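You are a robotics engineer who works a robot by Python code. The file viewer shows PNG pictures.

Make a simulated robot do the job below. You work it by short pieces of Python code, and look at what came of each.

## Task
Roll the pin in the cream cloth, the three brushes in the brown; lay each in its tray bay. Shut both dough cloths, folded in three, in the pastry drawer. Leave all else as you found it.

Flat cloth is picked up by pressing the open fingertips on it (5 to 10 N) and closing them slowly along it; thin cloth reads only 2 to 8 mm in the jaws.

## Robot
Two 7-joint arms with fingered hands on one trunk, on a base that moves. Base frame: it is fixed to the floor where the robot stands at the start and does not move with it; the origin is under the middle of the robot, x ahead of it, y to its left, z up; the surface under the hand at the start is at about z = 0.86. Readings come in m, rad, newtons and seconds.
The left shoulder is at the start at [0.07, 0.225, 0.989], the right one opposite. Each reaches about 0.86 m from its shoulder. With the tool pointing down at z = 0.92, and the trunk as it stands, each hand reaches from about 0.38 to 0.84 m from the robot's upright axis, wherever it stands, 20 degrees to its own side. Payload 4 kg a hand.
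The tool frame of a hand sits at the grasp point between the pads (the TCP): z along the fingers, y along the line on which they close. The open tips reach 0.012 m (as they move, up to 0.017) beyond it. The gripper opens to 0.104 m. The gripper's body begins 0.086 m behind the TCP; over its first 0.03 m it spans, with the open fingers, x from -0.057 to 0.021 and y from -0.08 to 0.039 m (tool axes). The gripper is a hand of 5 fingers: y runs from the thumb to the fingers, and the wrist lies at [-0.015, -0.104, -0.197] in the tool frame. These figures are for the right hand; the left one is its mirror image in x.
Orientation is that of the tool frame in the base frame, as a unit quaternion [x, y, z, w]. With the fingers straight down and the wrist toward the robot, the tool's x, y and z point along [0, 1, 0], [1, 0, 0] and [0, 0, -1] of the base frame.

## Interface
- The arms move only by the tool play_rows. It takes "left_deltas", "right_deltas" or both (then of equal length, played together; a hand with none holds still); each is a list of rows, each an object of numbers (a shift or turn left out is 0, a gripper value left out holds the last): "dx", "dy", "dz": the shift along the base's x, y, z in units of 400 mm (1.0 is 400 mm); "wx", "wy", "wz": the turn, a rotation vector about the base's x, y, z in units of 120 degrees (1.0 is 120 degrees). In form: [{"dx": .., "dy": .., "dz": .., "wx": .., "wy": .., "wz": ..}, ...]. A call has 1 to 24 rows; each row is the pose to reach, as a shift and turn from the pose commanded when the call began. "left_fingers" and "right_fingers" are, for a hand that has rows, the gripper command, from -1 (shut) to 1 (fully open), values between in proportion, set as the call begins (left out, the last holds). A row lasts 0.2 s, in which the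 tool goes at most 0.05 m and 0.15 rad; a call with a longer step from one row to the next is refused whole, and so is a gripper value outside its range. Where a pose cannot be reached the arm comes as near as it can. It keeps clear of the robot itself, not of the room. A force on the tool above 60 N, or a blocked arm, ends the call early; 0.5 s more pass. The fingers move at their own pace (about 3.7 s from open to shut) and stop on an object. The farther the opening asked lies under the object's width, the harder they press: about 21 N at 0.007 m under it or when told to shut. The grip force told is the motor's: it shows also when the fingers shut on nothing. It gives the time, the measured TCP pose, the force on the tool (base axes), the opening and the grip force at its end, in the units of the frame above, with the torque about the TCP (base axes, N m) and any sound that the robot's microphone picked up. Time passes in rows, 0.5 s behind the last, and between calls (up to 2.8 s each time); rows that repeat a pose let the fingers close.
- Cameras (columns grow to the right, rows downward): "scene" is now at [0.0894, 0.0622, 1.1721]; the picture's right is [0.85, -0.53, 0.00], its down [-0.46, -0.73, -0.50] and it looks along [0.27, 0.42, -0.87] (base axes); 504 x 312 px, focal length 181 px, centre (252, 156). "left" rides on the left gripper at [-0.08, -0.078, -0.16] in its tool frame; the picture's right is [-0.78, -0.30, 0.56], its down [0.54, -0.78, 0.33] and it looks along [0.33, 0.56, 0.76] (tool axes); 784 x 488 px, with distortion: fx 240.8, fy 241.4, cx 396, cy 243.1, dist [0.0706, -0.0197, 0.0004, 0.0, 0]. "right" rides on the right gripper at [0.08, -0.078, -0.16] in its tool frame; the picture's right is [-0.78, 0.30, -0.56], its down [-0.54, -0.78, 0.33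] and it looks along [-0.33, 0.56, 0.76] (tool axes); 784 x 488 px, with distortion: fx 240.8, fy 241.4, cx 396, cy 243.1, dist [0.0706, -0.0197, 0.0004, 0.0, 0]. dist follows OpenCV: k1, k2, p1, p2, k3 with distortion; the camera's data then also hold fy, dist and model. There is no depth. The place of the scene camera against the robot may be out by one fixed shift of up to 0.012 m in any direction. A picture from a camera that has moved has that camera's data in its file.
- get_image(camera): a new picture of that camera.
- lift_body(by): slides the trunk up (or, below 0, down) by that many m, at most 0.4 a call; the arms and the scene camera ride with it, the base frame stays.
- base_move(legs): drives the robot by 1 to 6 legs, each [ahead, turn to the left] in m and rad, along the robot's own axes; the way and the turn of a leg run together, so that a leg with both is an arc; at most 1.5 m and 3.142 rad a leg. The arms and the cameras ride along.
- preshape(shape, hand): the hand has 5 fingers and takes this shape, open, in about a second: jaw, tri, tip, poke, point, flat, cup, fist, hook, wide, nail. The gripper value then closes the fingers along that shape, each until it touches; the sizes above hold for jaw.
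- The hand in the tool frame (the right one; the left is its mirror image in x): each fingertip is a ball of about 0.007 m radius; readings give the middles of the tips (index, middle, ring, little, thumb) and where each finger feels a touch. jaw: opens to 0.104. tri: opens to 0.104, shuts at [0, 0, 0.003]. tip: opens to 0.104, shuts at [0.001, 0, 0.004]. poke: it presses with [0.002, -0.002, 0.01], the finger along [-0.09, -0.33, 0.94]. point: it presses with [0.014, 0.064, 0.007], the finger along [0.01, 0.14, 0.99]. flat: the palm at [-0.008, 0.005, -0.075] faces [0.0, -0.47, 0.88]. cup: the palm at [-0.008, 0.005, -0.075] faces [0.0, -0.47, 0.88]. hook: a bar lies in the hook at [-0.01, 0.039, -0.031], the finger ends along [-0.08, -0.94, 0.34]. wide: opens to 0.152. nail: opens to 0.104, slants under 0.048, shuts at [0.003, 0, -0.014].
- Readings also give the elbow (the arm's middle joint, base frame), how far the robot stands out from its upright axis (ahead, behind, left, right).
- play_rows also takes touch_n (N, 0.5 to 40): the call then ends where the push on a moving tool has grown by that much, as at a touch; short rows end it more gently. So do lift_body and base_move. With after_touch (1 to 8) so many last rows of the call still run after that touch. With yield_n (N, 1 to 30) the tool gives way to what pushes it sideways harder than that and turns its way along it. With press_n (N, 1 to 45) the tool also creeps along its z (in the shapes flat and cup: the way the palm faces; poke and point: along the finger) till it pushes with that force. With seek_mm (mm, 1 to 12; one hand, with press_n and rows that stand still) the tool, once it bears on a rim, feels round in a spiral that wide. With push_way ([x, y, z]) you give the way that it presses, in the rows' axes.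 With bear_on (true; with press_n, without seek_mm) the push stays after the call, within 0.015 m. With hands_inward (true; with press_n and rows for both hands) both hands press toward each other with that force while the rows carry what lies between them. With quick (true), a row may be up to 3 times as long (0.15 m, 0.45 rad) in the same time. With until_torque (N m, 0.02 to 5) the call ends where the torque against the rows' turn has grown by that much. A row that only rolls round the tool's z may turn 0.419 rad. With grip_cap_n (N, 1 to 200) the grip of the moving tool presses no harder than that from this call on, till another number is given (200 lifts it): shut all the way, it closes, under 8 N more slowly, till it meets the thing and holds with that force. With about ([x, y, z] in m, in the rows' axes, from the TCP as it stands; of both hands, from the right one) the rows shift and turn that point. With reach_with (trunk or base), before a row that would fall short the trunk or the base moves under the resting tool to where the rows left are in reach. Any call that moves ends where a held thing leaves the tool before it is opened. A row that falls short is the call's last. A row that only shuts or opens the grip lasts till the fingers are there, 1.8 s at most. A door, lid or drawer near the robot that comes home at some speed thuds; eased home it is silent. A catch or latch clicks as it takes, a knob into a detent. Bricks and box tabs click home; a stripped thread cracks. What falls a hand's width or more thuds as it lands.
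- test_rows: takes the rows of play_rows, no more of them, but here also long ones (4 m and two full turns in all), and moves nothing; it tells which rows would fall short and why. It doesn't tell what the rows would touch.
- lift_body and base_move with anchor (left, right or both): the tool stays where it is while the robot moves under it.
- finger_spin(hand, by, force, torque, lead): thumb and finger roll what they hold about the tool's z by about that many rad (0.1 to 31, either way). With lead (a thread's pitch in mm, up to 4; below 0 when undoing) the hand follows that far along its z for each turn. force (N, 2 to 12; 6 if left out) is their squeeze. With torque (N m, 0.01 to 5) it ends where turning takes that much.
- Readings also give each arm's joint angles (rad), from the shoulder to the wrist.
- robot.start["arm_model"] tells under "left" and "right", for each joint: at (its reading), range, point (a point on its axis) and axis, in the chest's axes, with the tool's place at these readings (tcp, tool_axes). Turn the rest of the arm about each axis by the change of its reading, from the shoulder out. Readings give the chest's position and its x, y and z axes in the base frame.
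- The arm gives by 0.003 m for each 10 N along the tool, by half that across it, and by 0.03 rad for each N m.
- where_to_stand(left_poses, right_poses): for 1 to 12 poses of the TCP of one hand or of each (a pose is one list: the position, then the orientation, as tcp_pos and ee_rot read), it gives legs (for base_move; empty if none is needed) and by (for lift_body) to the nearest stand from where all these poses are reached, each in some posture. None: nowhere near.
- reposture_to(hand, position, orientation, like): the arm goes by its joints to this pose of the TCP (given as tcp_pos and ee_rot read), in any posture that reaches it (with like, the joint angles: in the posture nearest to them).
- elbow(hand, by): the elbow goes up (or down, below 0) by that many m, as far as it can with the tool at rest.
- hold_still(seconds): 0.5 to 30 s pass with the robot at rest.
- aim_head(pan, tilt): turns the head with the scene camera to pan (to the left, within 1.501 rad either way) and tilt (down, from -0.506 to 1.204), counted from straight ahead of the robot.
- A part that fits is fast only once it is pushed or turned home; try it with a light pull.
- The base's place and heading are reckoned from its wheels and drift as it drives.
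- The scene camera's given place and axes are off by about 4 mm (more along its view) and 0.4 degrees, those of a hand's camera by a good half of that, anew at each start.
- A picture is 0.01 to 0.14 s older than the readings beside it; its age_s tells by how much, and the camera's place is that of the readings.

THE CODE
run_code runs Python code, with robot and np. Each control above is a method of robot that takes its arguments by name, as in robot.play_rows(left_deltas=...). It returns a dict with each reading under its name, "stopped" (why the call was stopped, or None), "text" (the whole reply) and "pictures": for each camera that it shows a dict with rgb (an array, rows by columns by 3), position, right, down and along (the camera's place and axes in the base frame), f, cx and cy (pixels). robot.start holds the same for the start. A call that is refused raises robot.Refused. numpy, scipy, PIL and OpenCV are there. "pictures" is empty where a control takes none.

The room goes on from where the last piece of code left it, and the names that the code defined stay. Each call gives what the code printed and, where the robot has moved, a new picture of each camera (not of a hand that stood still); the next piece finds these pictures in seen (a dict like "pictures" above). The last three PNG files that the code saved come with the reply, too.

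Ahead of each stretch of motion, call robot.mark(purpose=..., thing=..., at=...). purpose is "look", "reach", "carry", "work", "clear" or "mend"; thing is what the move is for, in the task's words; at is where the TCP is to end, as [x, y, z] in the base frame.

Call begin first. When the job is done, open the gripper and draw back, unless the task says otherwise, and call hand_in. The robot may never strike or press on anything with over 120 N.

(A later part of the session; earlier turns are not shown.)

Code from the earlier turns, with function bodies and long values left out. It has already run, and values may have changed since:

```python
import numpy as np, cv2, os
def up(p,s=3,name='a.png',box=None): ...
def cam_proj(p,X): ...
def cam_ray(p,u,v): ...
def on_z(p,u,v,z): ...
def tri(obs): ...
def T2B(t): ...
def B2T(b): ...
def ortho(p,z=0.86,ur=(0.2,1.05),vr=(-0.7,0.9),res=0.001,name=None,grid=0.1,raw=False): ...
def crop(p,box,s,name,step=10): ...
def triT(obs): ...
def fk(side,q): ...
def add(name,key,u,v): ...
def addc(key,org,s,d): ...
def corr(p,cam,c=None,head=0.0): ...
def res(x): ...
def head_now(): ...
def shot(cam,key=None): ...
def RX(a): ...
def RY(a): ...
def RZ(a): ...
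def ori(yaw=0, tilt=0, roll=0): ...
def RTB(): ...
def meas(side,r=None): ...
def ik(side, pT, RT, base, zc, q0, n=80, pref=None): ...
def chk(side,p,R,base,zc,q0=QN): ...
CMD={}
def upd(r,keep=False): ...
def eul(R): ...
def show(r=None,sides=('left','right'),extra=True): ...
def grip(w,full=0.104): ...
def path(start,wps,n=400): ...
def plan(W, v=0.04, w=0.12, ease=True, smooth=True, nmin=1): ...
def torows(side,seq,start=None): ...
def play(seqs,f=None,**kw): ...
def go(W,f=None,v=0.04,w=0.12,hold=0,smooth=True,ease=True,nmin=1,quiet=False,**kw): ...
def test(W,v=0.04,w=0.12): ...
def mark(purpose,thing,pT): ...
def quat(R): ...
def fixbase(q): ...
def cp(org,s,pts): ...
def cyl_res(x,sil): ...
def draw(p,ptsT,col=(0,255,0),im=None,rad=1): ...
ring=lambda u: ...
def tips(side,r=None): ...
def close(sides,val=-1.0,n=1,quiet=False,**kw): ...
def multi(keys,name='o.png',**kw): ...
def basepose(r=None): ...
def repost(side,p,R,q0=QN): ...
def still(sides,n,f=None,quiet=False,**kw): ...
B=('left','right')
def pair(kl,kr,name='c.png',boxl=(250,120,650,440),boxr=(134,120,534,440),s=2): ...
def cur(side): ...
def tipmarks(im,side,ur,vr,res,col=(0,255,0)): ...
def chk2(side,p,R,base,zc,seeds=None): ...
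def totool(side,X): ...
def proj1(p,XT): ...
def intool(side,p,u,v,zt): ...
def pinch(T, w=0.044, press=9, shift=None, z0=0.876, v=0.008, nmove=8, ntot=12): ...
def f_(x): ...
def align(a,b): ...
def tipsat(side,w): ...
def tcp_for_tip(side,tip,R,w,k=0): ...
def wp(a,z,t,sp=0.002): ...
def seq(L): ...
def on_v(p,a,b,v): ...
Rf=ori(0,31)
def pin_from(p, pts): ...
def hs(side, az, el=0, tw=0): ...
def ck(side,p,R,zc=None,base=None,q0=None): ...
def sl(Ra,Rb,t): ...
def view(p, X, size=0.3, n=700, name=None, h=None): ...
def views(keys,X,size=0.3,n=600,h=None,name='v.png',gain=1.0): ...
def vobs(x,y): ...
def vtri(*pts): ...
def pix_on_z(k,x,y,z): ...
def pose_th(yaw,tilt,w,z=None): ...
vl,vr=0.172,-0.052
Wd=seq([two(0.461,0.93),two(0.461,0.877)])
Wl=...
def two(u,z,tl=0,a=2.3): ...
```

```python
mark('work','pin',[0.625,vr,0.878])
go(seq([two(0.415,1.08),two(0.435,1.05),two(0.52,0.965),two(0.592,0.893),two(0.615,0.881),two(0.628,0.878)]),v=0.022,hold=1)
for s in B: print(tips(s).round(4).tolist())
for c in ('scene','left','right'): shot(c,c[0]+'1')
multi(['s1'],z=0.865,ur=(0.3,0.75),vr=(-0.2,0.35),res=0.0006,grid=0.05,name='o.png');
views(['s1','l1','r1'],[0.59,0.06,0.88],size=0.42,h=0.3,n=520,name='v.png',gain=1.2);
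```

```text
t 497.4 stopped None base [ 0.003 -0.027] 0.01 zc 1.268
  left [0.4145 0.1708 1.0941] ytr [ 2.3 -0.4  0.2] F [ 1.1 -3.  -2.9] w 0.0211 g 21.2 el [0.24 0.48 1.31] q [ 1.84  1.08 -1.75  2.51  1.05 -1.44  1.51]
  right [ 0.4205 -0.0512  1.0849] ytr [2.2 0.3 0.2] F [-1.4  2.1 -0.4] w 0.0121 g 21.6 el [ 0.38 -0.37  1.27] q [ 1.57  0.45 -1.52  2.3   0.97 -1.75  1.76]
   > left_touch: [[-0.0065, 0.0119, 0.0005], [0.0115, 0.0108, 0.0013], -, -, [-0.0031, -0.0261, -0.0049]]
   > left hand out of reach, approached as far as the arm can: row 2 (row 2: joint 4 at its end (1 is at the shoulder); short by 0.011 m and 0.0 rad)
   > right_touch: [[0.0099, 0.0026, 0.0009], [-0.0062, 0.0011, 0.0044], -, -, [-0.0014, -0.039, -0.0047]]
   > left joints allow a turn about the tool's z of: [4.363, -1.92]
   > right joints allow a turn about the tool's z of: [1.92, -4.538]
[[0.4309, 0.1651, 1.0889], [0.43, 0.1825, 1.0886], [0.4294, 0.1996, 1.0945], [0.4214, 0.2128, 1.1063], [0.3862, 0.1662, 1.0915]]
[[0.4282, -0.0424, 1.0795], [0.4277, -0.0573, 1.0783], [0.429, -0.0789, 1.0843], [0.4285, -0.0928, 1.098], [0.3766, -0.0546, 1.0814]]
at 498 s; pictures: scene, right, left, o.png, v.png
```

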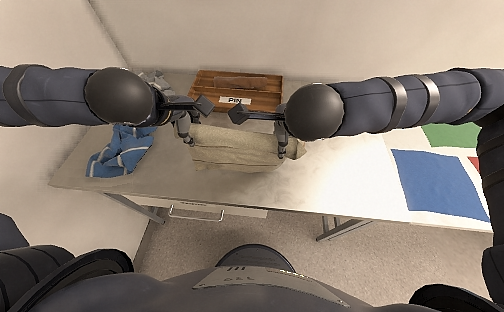

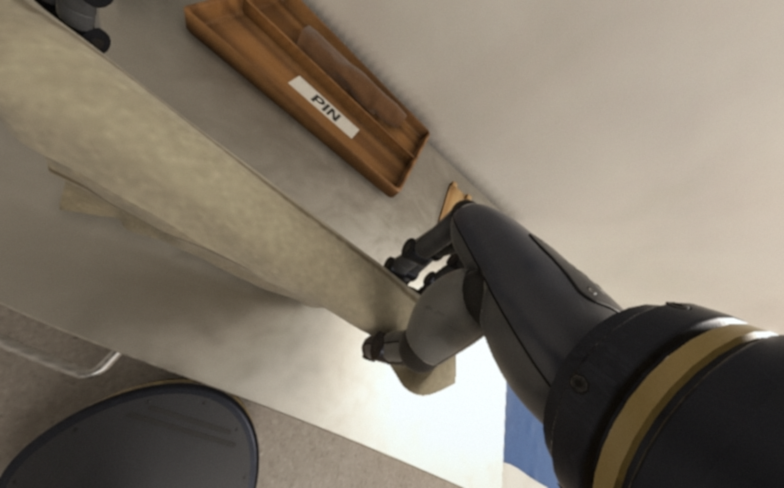

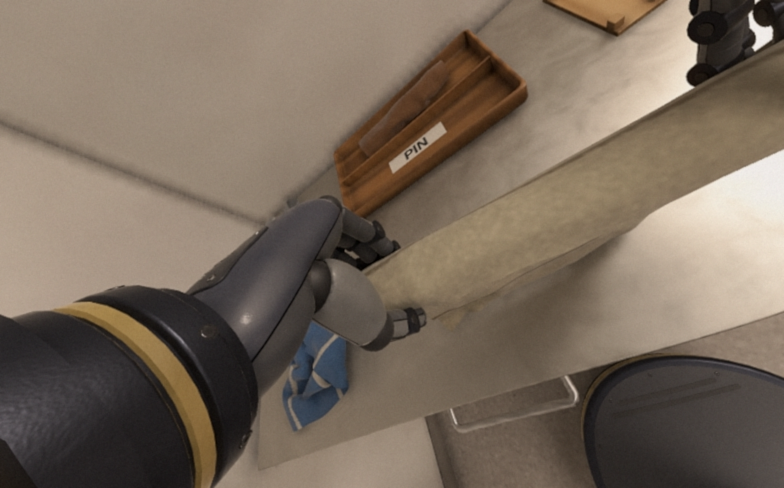

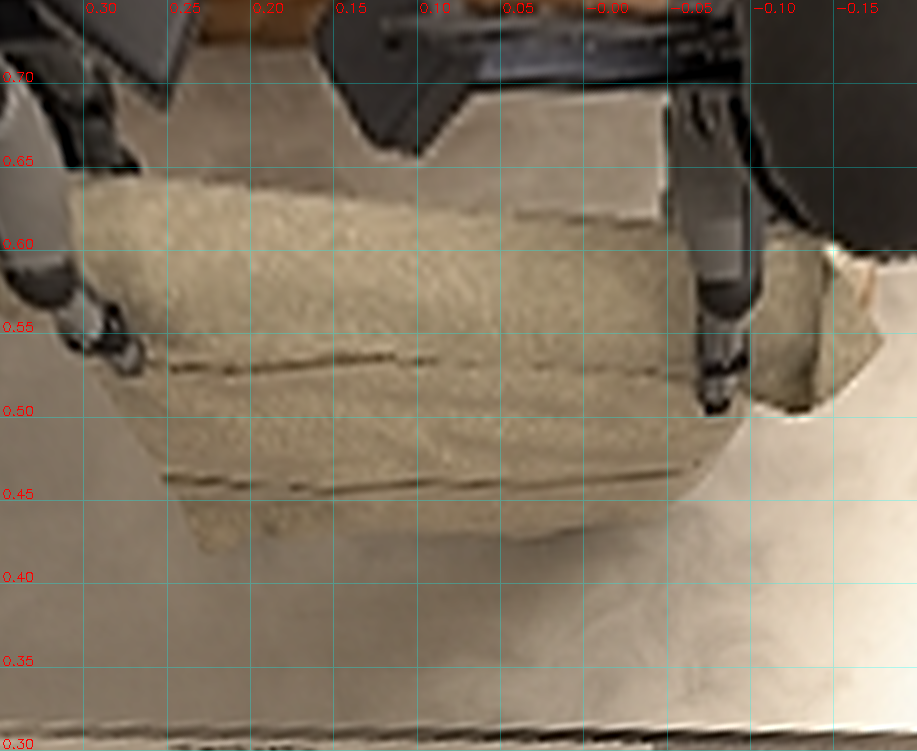

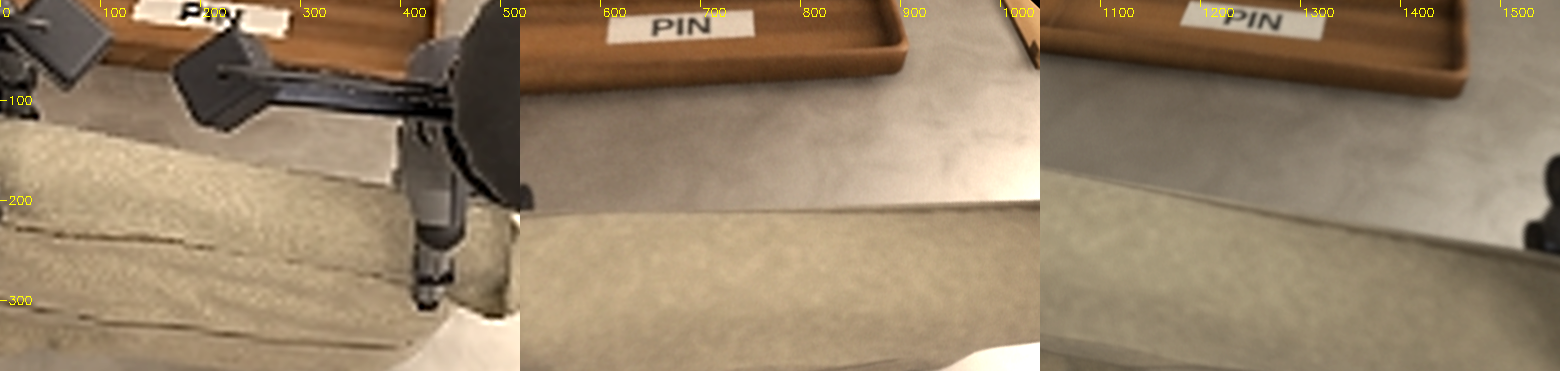

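```python
CMD.clear()
W=seq([two(0.44,1.065),two(0.525,0.968),two(0.596,0.893),two(0.62,0.881),two(0.634,0.878)])
go(W,v=0.022,hold=1)
for s in B: print(tips(s).round(4).tolist())
for c in ('scene','left','right'): shot(c,c[0]+'1')
multi(['s1'],z=0.865,ur=(0.3,0.75),vr=(-0.2,0.35),res=0.0006,grid=0.05,name='o.png');
views(['s1','l1','r1'],[0.59,0.06,0.88],size=0.42,h=0.3,n=520,name='v.png',gain=1.2);
```

```text
t 502.3 stopped None base [ 0.003 -0.027] 0.01 zc 1.2679
  left [0.6289 0.1718 0.879 ] ytr [2.6 0.1 0.1] F [ 0.4 -3.7  1.3] w 0.0211 g 21.6 el [0.34 0.39 1.22] q [ 1.41  0.66 -1.93  1.54  0.72 -0.84  1.39]
  right [ 0.6375 -0.051   0.8778] ytr [ 2.6 -0.2  0.1] F [-0.   2.  -1.4] w 0.0125 g 21.7 el [ 0.39 -0.33  1.17] q [ 1.28  0.3  -1.74  1.34  0.69 -1.03  1.34]
   > left_touch: [[-0.0057, 0.0124, -0.0006], [0.011, 0.0105, 0.0004], -, -, [-0.0036, -0.0252, -0.0062]]
   > right_touch: [[0.0094, 0.0027, 0.001], [-0.0064, 0.0002, 0.0047], [-0.027, 0.0016, 0.0], -, [-0.0003, -0.0383, -0.0049]]
   > left joints allow a turn about the tool's z of: [0.524, -2.094]
   > right joints allow a turn about the tool's z of: [1.396, -0.698]
[[0.6454, 0.1661, 0.8739], [0.6444, 0.1836, 0.8736], [0.6434, 0.1985, 0.8792], [0.6355, 0.2138, 0.8912], [0.6009, 0.1685, 0.8763]]
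[[0.645, -0.0422, 0.8723], [0.6446, -0.0571, 0.8712], [0.6461, -0.0787, 0.8772], [0.6459, -0.0925, 0.8909], [0.5937, -0.0536, 0.8751]]
at 502 s; pictures: scene, right, left, o.png, v.png
```

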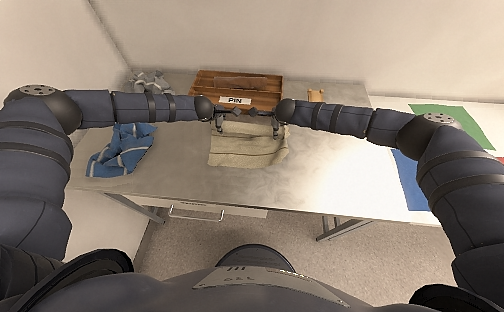

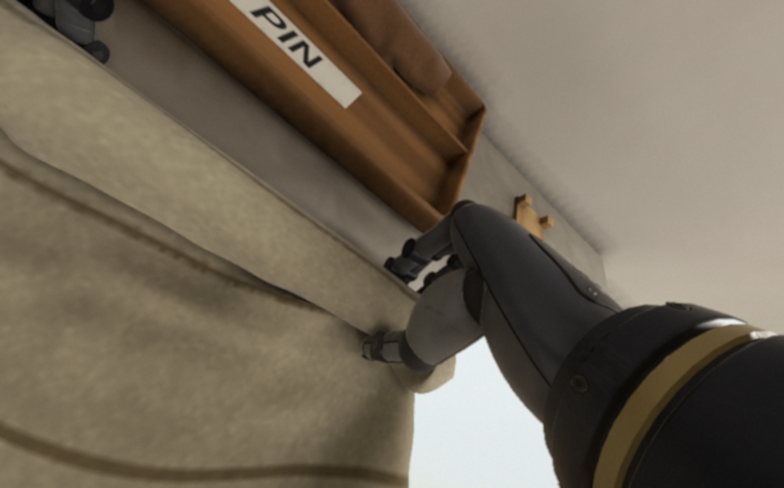

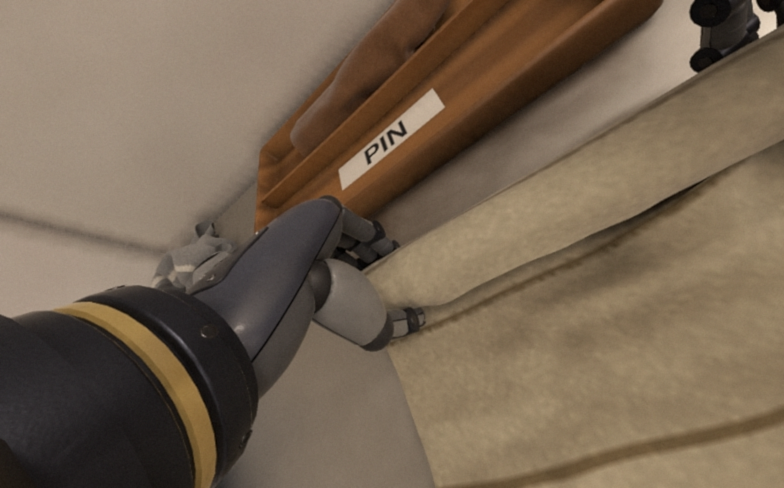

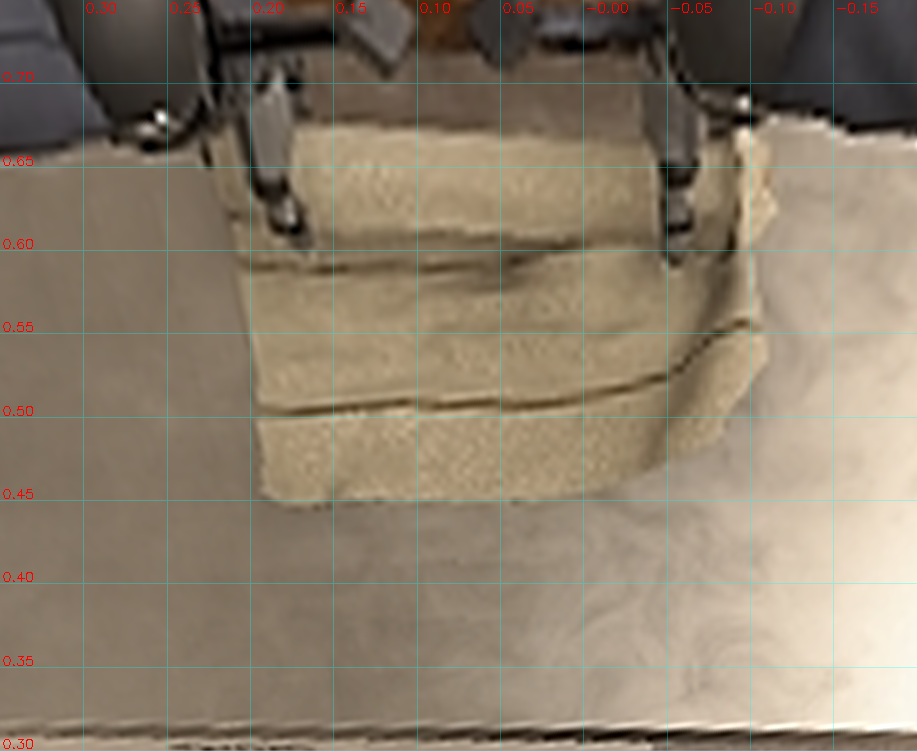

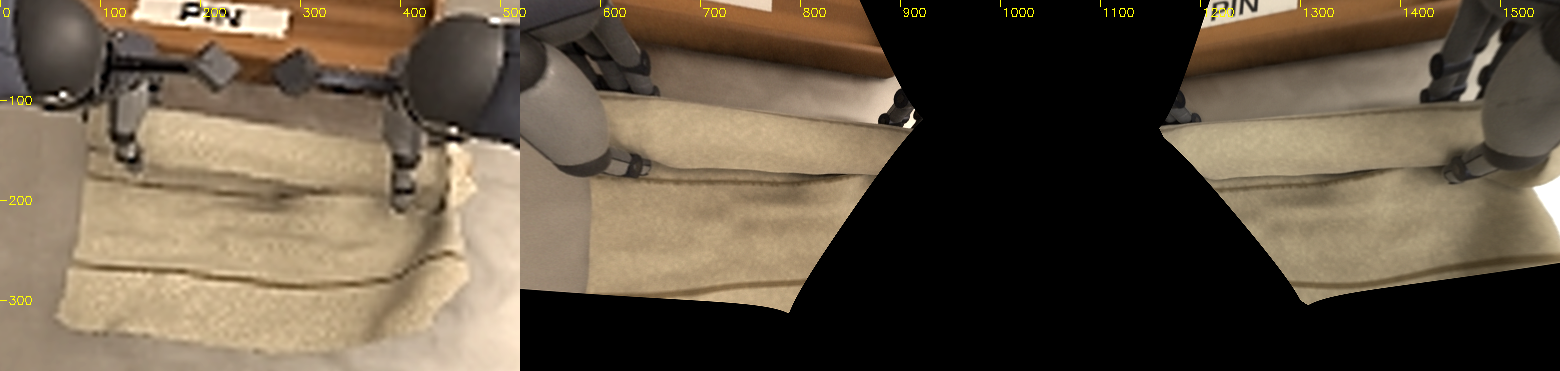

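```python
mark('clear','pin',[0.56,-0.12,0.98])
go(seq([two(0.634,0.8765)]),quiet=True)
close(B,grip(0.066),quiet=True)
a=two(0.634,0.93)
go({'left':[a['left'],([0.60,0.20,0.985],ori(-5,10))],'right':[a['right'],([0.57,-0.13,0.985],ori(20,-5,-8))]},v=0.03)
for c in ('scene','left','right'): shot(c,c[0]+'1')
multi(['s1'],z=0.865,ur=(0.3,0.75),vr=(-0.2,0.35),res=0.0006,grid=0.05,name='o.png');
views(['s1','l1','r1'],[0.54,-0.03,0.88],size=0.32,h=0.3,n=520,name='v.png',gain=1.2);
```

```text
t 506.4 stopped None base [ 0.003 -0.027] 0.01 zc 1.2675
  left [0.5999 0.1994 0.9853] ytr [-4.8  9.8  0.1] F [ 0.9 -1.1 -1.8] w 0.0675 g 0.0 el [0.28 0.46 1.26] q [ 1.57  0.94 -1.91  1.9   0.62 -0.87  1.33]
  right [ 0.5698 -0.1301  0.9851] ytr [20.  -5.  -7.9] F [0.  0.3 1. ] w 0.0659 g 0.1 el [ 0.36 -0.43  1.25] q [ 1.52  0.63 -1.74  1.82  0.93 -1.15  0.98]
   > left joints allow a turn about the tool's z of: [0.524, -2.269]
   > right joints allow a turn about the tool's z of: [2.618, -3.142]
at 506 s; pictures: scene, right, left, o.png, v.png
```

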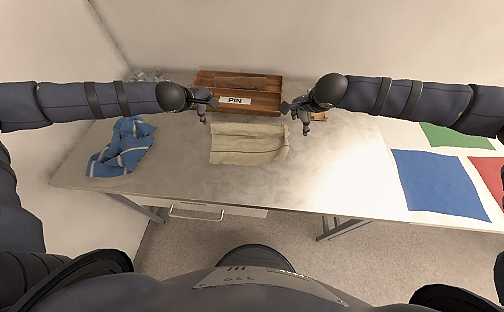

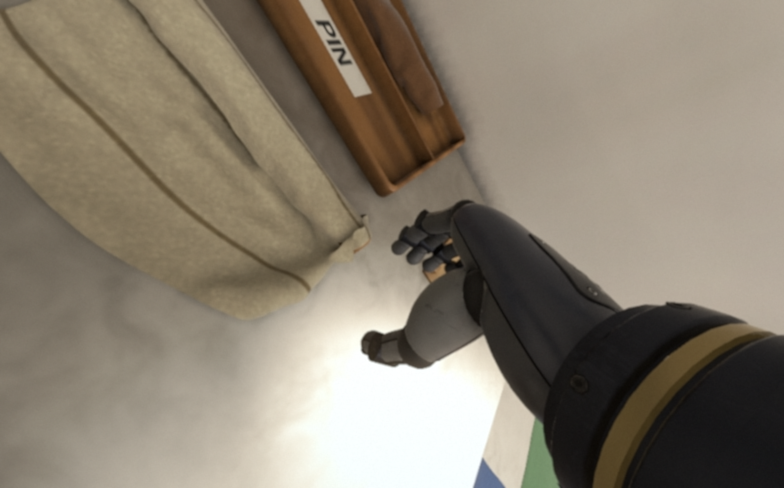

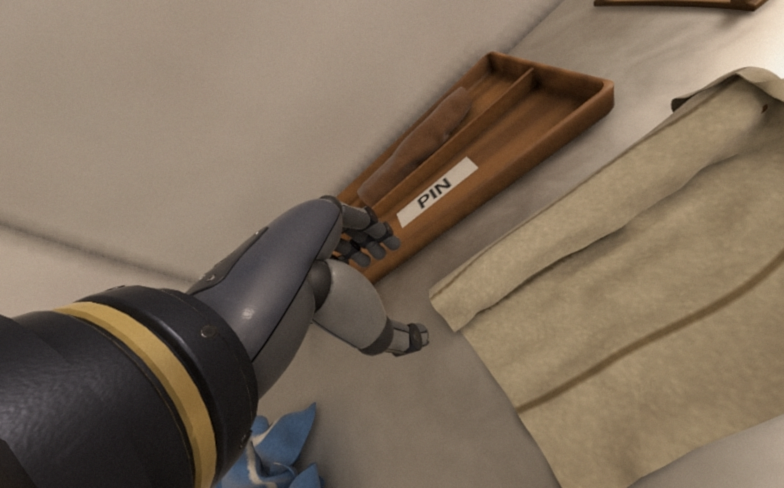

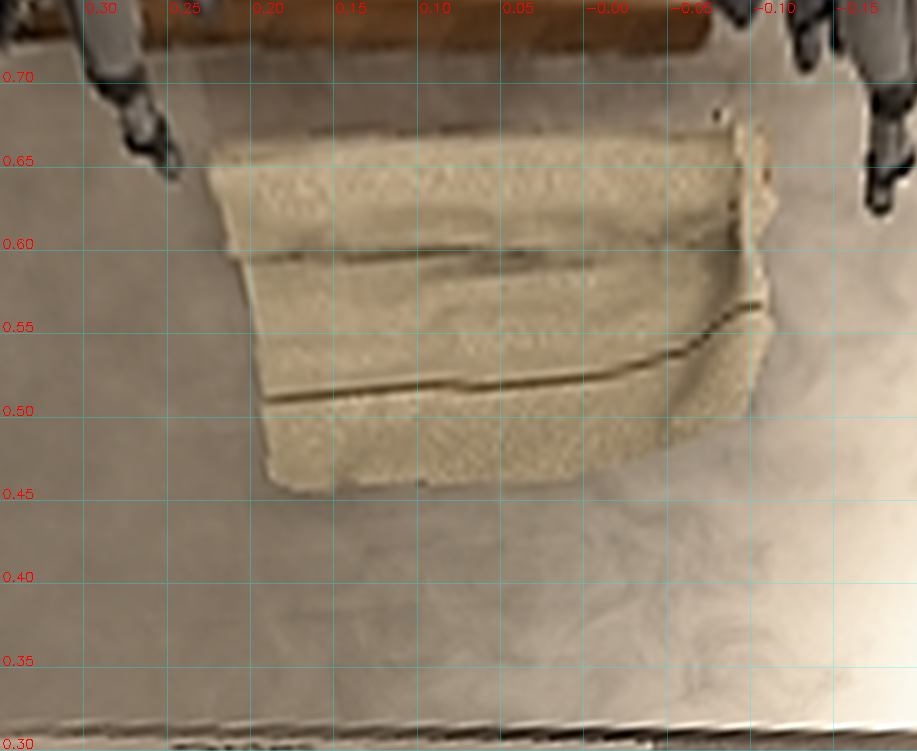

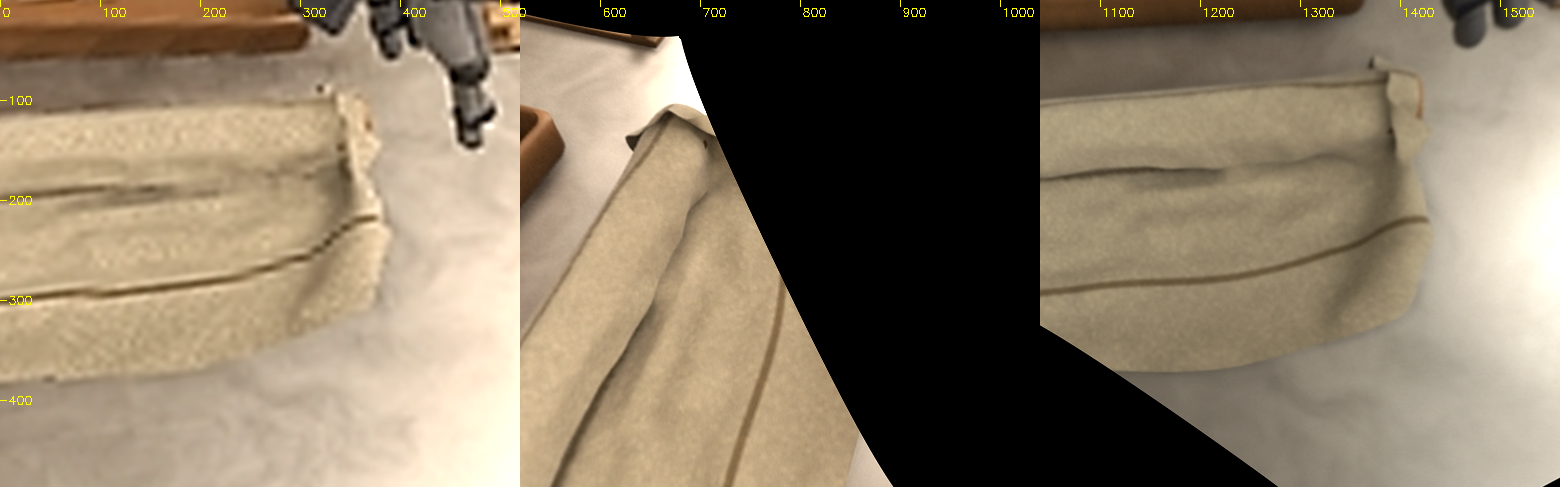

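```python
for s in B: upd(robot.preshape(shape='flat',hand=s))
def twof(u,z,a=2.0,vc=0.058,sep=0.226):
    c=np.array([u,vc,z]); Rz=RZ(a)
    return {'left':(c+Rz@np.array([0,sep/2,0]),Rz@Rf),'right':(c+Rz@np.array([0,-sep/2,0]),Rz@Rf)}
mark('reach','pin',[0.665,-0.055,0.845])
go(seq([twof(0.655,0.90),twof(0.665,0.865)]),v=0.03,f={s:1.0 for s in B})
for s in B: print(tips(s).round(3).tolist())
for c in ('scene','left','right'): shot(c,c[0]+'1')
```

```text
t 510.5 stopped None base [ 0.003 -0.027] 0.01 zc 1.2678
  left [0.6614 0.1712 0.8649] ytr [ 1.5 30.9 -0.2] F [ 1.4 -2.4 -1.5] w 0.0959 g 0.0 el [0.31 0.39 1.14] q [ 1.11  0.68 -1.82  1.53 -0.29 -0.92  1.96]
  right [ 0.6683 -0.0548  0.8647] ytr [ 2.1 31.3  0.1] F [-1.9 -1.7 -0.1] w 0.0 g 0.1 el [ 0.36 -0.33  1.11] q [ 1.07  0.32 -1.76  1.36 -0.21 -1.06  1.85]
   > left joints allow a turn about the tool's z of: [5.76, -3.142]
   > right joints allow a turn about the tool's z of: [2.269, -3.142]
[[0.732, 0.161, 0.936], [0.742, 0.184, 0.931], [0.731, 0.205, 0.935], [0.706, 0.227, 0.936], [0.686, 0.131, 0.934]]
[[0.737, -0.04, 0.934], [0.749, -0.062, 0.937], [0.741, -0.085, 0.935], [0.716, -0.108, 0.931], [0.691, -0.013, 0.935]]
at 510 s; pictures: scene, right, left
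```

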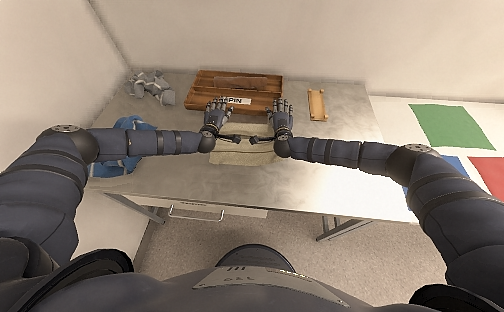

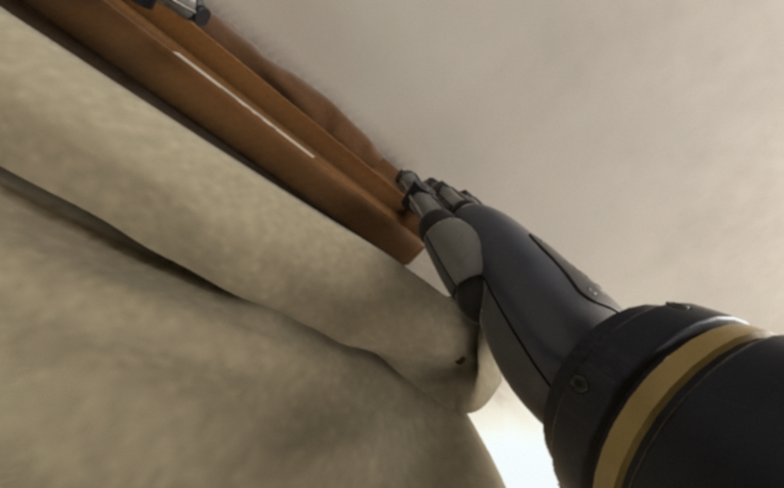

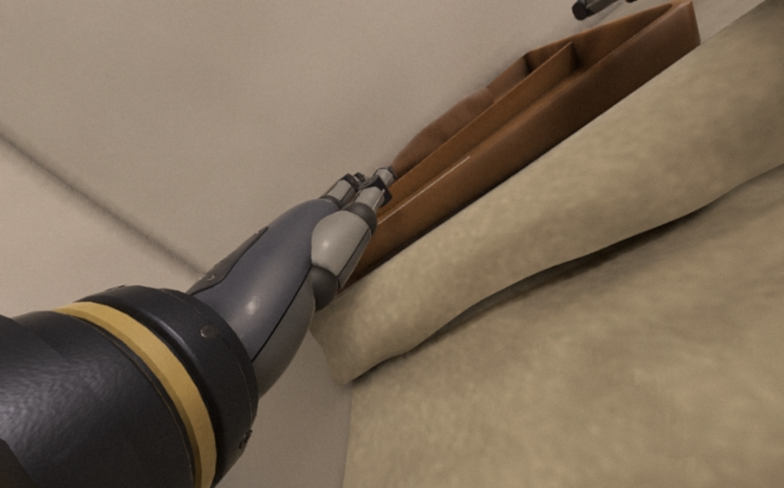

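```python
mark('work','pin',[0.44,-0.055,0.84])
go(seq([twof(0.665,0.848)]),v=0.01,quiet=True)
still(B,6,press_n=4,push_way=[0,0,-1])
def stroke(d,v=0.012,dl=0,press=4):
    return go({s:[(cur(s)[0]+RZ(2)@np.array([-d-(dl if s=='left' else 0),0,0]),cur(s)[1])] for s in B},v=v,press_n=press,push_way=[0,0,-1])
stroke(0.08)
for c in ('scene','left','right'): shot(c,c[0]+'1')
```

```text
t 512.9 stopped None base [ 0.003 -0.027] 0.01 zc 1.2677
  left [0.6602 0.1706 0.8455] ytr [ 2.6 31.  -0.4] F [ 0.6 -2.1  4.5] w 0.0959 g 0.1 el [0.31 0.39 1.13] q [ 1.06  0.65 -1.81  1.48 -0.33 -0.92  1.99]
  right [ 0.6682 -0.0544  0.8445] ytr [ 1.7 30.7  0.1] F [-0.8 -0.8  3.6] w 0.0 g 0.1 el [ 0.35 -0.32  1.1 ] q [ 1.03  0.29 -1.76  1.3  -0.24 -1.03  1.87]
   > left_mean force: [1.17, -1.23, 2.74]
   > right_mean force: [-0.42, -1.56, 2.11]
   > left joints allow a turn about the tool's z of: [5.76, -3.142]
   > right joints allow a turn about the tool's z of: [1.92, -2.793]
t 515.1 stopped None base [ 0.003 -0.027] 0.01 zc 1.2678
  left [0.5803 0.1682 0.8424] ytr [ 2.5 31.3 -0.1] F [ 1.2 -0.6  1.4] w 0.0959 g 0.1 el [0.28 0.42 1.12] q [ 0.96  0.76 -1.8   1.74 -0.43 -1.1   1.98]
  right [ 0.5881 -0.0578  0.8416] ytr [ 1.7 30.9  0.2] F [-1.3 -2.1  4.3] w 0.0 g 0.1 el [ 0.33 -0.36  1.08] q [ 0.94  0.39 -1.76  1.59 -0.33 -1.24  1.85]
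   > left_touch: [-, -, -, -, [-0.0347, 0.0343, -0.0502]]
   > right_touch: [-, -, -, -, [0.0245, 0.0221, -0.0656]]
   > left joints allow a turn about the tool's z of: [5.585, -2.967]
   > right joints allow a turn about the tool's z of: [2.269, -5.934]
at 515 s; pictures: scene, right, left
```

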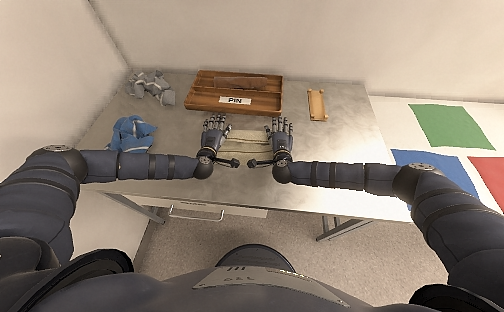

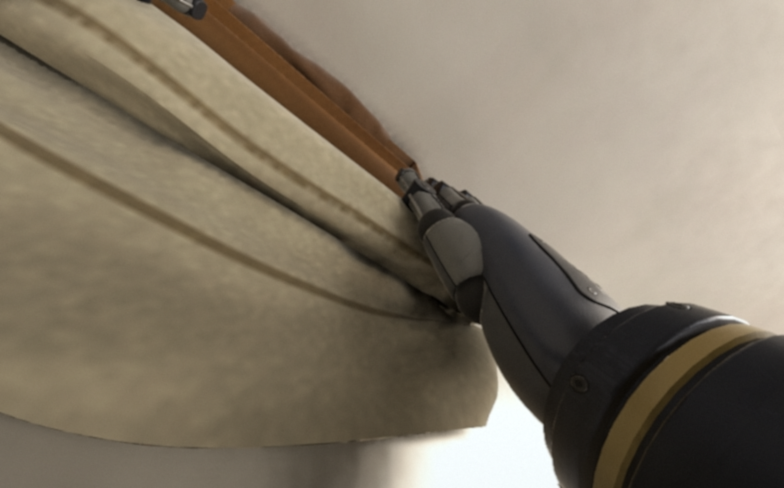

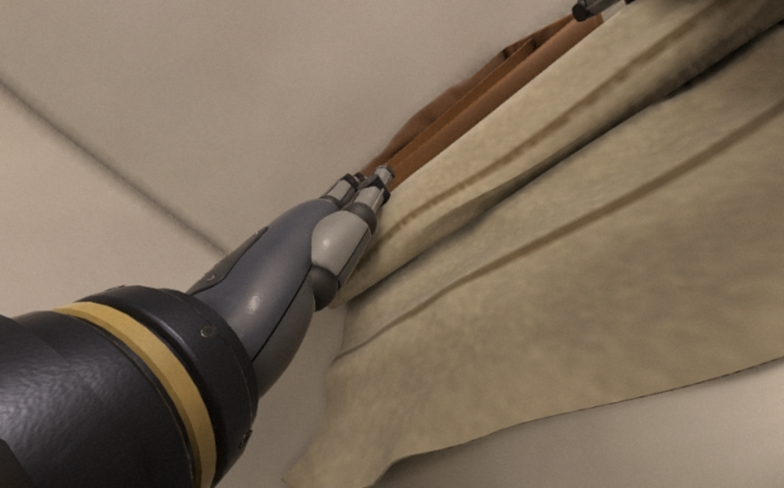

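```python
stroke(0.145,v=0.014)
for c in ('scene','left','right'): shot(c,c[0]+'1')
multi(['s1'],z=0.88,ur=(0.3,0.75),vr=(-0.2,0.35),res=0.0006,grid=0.05,name='o.png');
```

```text
t 518.1 stopped None base [ 0.003 -0.027] 0.01 zc 1.2678
  left [0.4351 0.1629 0.8357] ytr [ 2.3 31.6  0. ] F [ 0.9 -2.   1.9] w 0.0 g 0.1 el [0.21 0.44 1.09] q [ 0.71  0.88 -1.84  2.07 -0.69 -1.4   1.97]
  right [ 0.4439 -0.0636  0.8371] ytr [ 1.7 31.4 -0.1] F [-1.6 -2.7  2.7] w 0.0959 g 0.1 el [ 0.28 -0.38  1.04] q [ 0.73  0.47 -1.82  1.93 -0.57 -1.57  1.82]
   > left joints allow a turn about the tool's z of: [1.745, -2.443]
   > right joints allow a turn about the tool's z of: [1.745, -1.92]
at 518 s; pictures: scene, right, left, o.png
```

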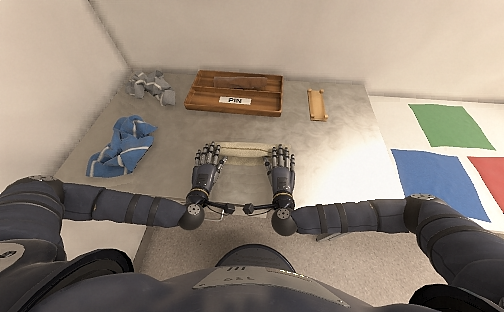

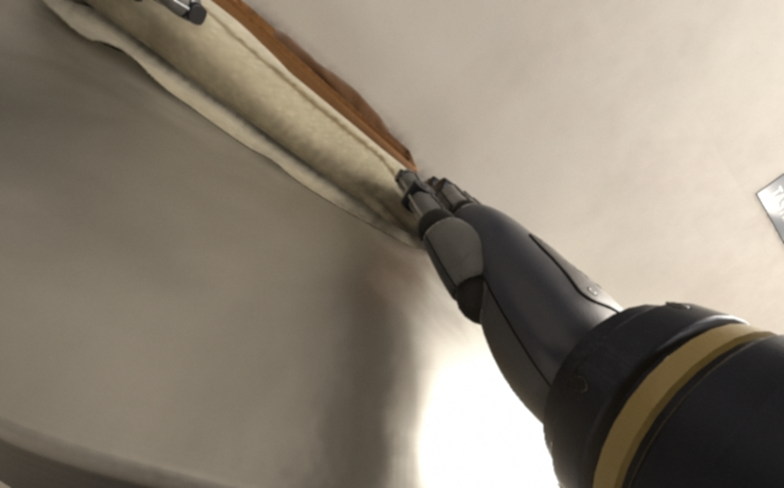

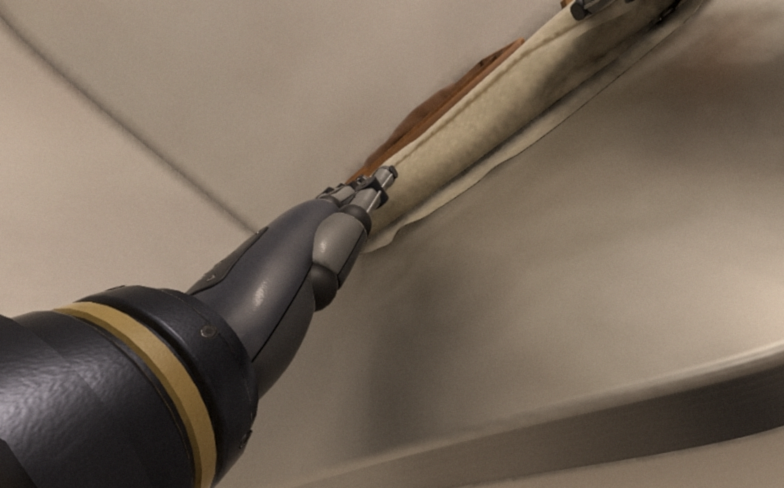

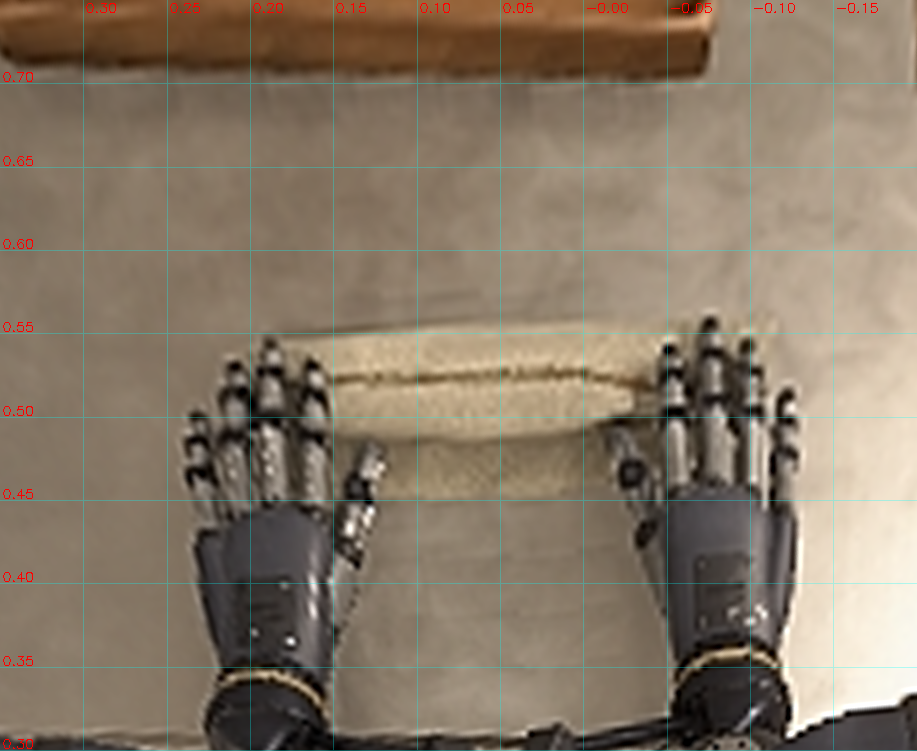

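```python
pl,_=cur('left'); pr,_=cur('right')
go({'left':[(pl+[0,0,0.035],cur('left')[1]),([0.545,0.168,0.878],RZ(2)@Rf),([0.552,0.168,0.851],RZ(2)@Rf)],
    'right':[(pr+[0,0,0.035],cur('right')[1]),([0.553,-0.058,0.878],RZ(2)@Rf),([0.56,-0.058,0.851],RZ(2)@Rf)]},v=0.025,quiet=True)
still(B,6,press_n=4,push_way=[0,0,-1],quiet=True)
stroke(0.098,v=0.013)
for c in ('scene','left','right'): shot(c,c[0]+'1')
multi(['s1'],z=0.88,ur=(0.3,0.75),vr=(-0.2,0.35),res=0.0006,grid=0.05,name='o.png');
```

```text
t 524.5 stopped None base [ 0.003 -0.027] 0.01 zc 1.2688
  left [0.454  0.1644 0.8417] ytr [ 2.  30.8 -0.1] F [ 2.8 -3.1  1.2] w 0.0 g 0.0 el [0.21 0.45 1.1 ] q [ 0.69  0.9  -1.75  2.06 -0.64 -1.32  1.92]
  right [ 0.4614 -0.0611  0.8417] ytr [ 2.3 30.7 -0.1] F [-1.  -0.9  0.3] w 0.0959 g 0.1 el [ 0.27 -0.38  1.04] q [ 0.71  0.48 -1.74  1.91 -0.55 -1.5   1.76]
   > left joints allow a turn about the tool's z of: [1.745, -2.443]
   > right joints allow a turn about the tool's z of: [1.745, -1.92]
at 524 s; pictures: scene, right, left, o.png
```

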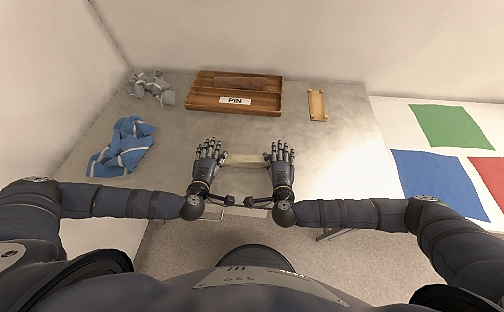

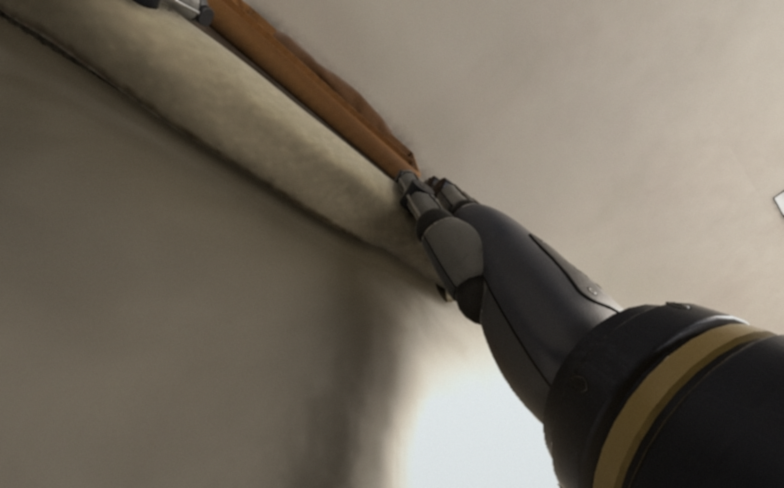

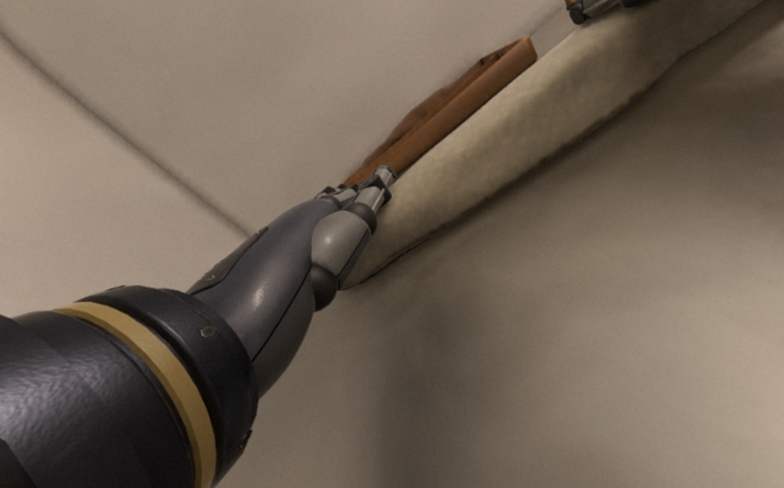

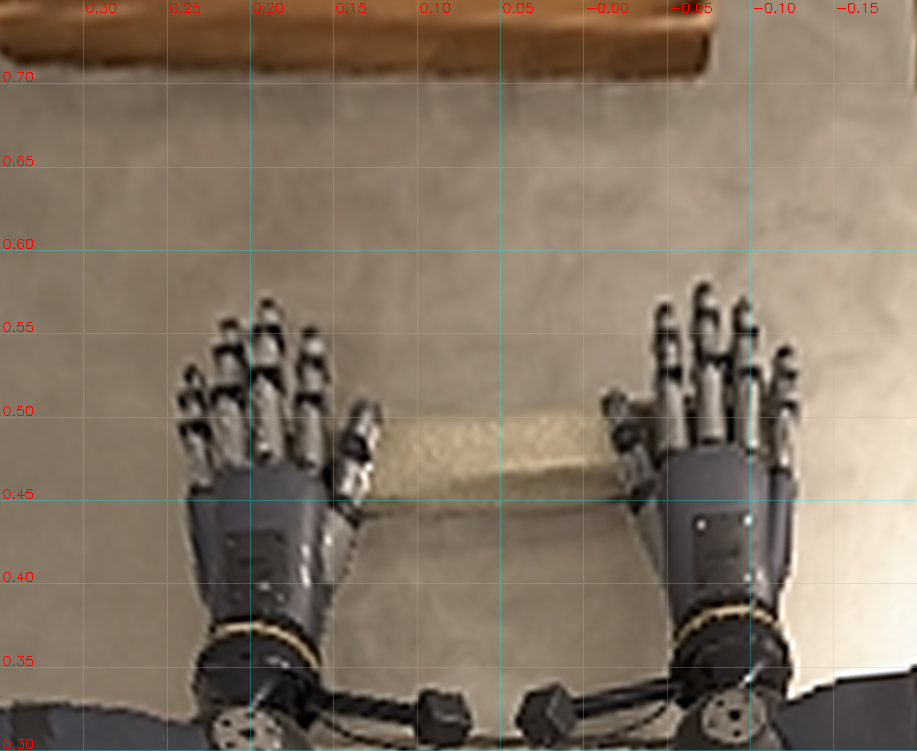

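```python
mark('reach','pin roll',[0.47,-0.05,0.876])
pl,Rl_=cur('left'); pr,Rr_=cur('right')
go({'left':[(pl+[0,0,0.04],Rl_),([0.50,0.20,0.98],ori(0,10))],'right':[(pr+[0,0,0.04],Rr_),([0.50,-0.09,0.98],ori(0,10))]},v=0.03,quiet=True)
for s in B: upd(robot.preshape(shape='jaw',hand=s))
show()
for c in ('scene','left','right'): shot(c,c[0]+'1')
multi(['s1'],z=0.883,ur=(0.35,1.0),vr=(-0.2,0.45),res=0.0007,grid=0.05,name='o.png');
views(['s1','l1','r1'],[0.47,0.06,0.88],size=0.42,h=0.25,n=520,name='v.png',gain=1.2);
```

```text
t 528.3 stopped None base [ 0.003 -0.027] 0.01 zc 1.2674
  left [0.501  0.2001 0.9785] ytr [0.  9.8 0.1] F [ 0.1 -0.9 -1.5] w 0.0991 g 0.1 el [0.22 0.49 1.2 ] q [ 1.15  1.11 -1.51  2.26  0.42 -1.18  1.37]
  right [ 0.501  -0.0896  0.9789] ytr [ 0.   9.6 -0. ] F [ 0.3 -0.2  0. ] w 0.0998 g 0.1 el [ 0.32 -0.41  1.11] q [ 0.99  0.57 -1.35  2.15  0.3  -1.63  1.4 ]
at 528 s; pictures: scene, right, left, o.png, v.png
```

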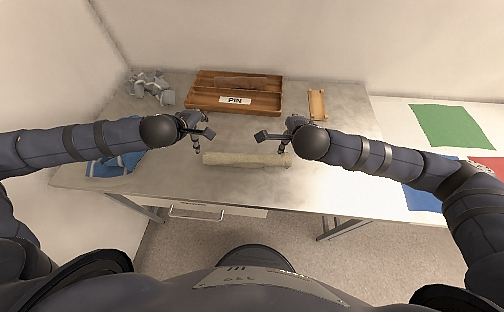

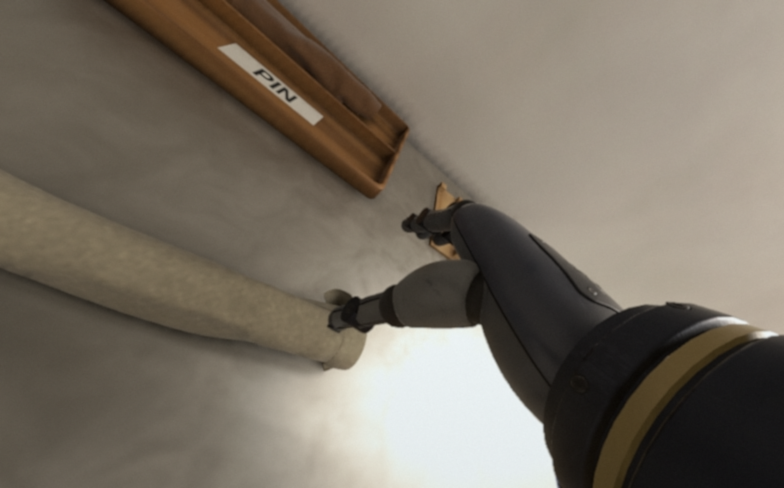

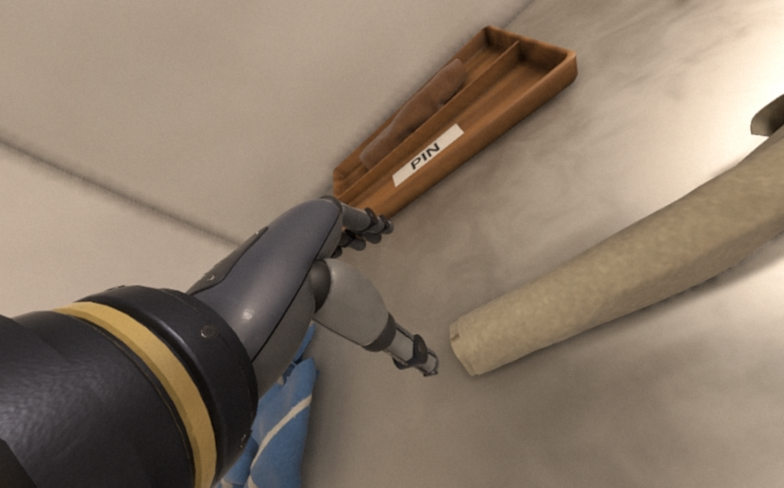

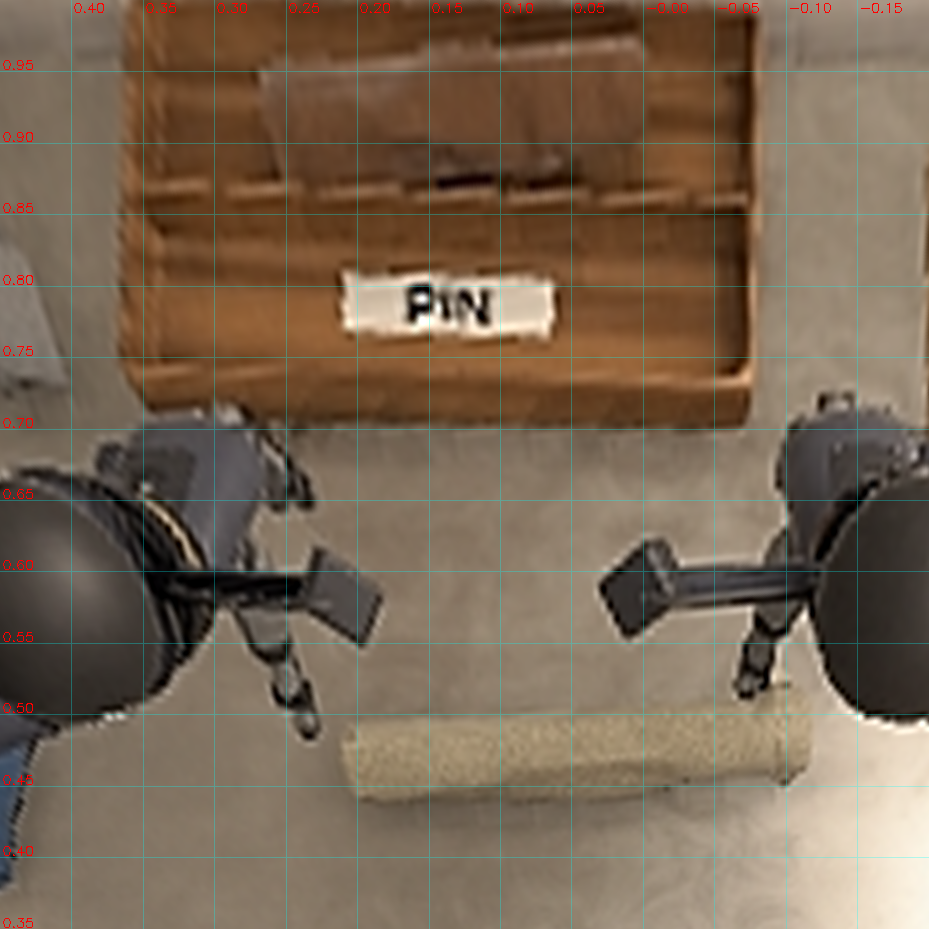

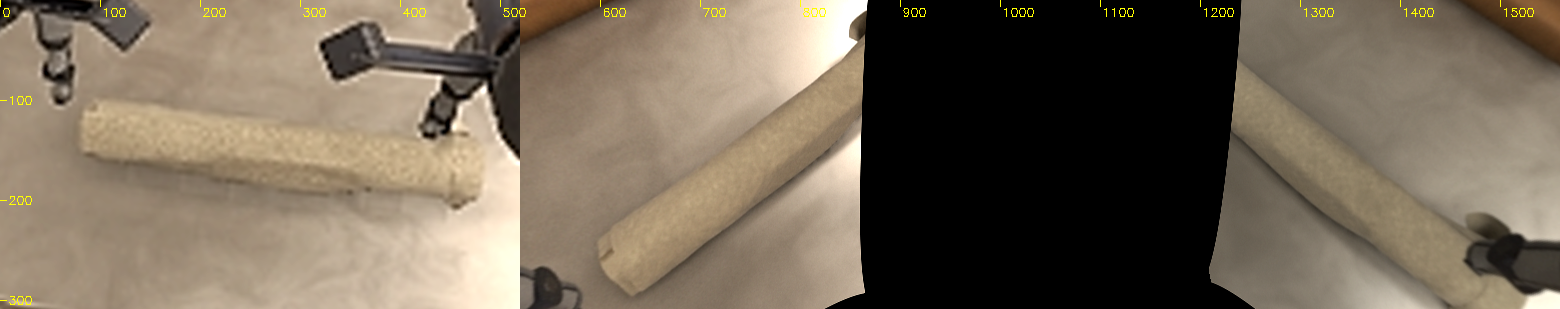

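```python
def two(u,z,vc=0.05,a=2.0,tl=0,sep=0.226):
    c=np.array([u,vc,z]); Rz=RZ(a)
    return {'left':(c+Rz@np.array([0,sep/2,0]),Rz@ori(0,tl)),'right':(c+Rz@np.array([0,-sep/2,0]),Rz@ori(0,tl))}
mark('reach','pin roll',[0.478,-0.063,0.876])
go(seq([two(0.474,0.935),two(0.474,0.915)]),f={s:grip(0.07) for s in B},v=0.015,quiet=True)
go(seq([two(0.474,0.876)]),v=0.015,quiet=True)
close(B,n=2)
for s in B: print(tips(s).round(4).tolist())
for c in ('scene','left','right'): shot(c,c[0]+'1')
```

```text
t 535.3 stopped None base [ 0.003 -0.027] 0.01 zc 1.269
  left [0.4704 0.1636 0.8756] ytr [ 1.6  0.2 -0. ] F [1.7 0.8 0.3] w 0.025 g 21.1 el [0.25 0.45 1.16] q [ 1.02  0.93 -1.62  2.11  0.35 -1.2   1.48]
  right [ 0.4775 -0.063   0.8764] ytr [ 2.3  0.2 -0. ] F [-0.8 -2.1  0.9] w 0.0207 g 20.8 el [ 0.31 -0.39  1.08] q [ 0.86  0.49 -1.43  1.96  0.28 -1.48  1.4 ]
   > left_mean force: [1.45, -1.28, 0.41]
   > right_mean force: [0.1, -0.88, 1.28]
   > right_touch: [-, -, -, -, [-0.0005, -0.038, -0.003]]
   > left joints allow a turn about the tool's z of: [0.873, -1.745]
   > right joints allow a turn about the tool's z of: [1.571, -4.189]
[[0.484, 0.1564, 0.8708], [0.4848, 0.1752, 0.8701], [0.4766, 0.1921, 0.8744], [0.5049, 0.2066, 0.8878], [0.4328, 0.162, 0.8727]]
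[[0.4861, -0.0569, 0.8702], [0.4858, -0.0744, 0.8695], [0.4899, -0.0892, 0.8753], [0.4884, -0.1057, 0.8889], [0.4337, -0.0654, 0.8734]]
at 535 s; pictures: scene, right, left
```

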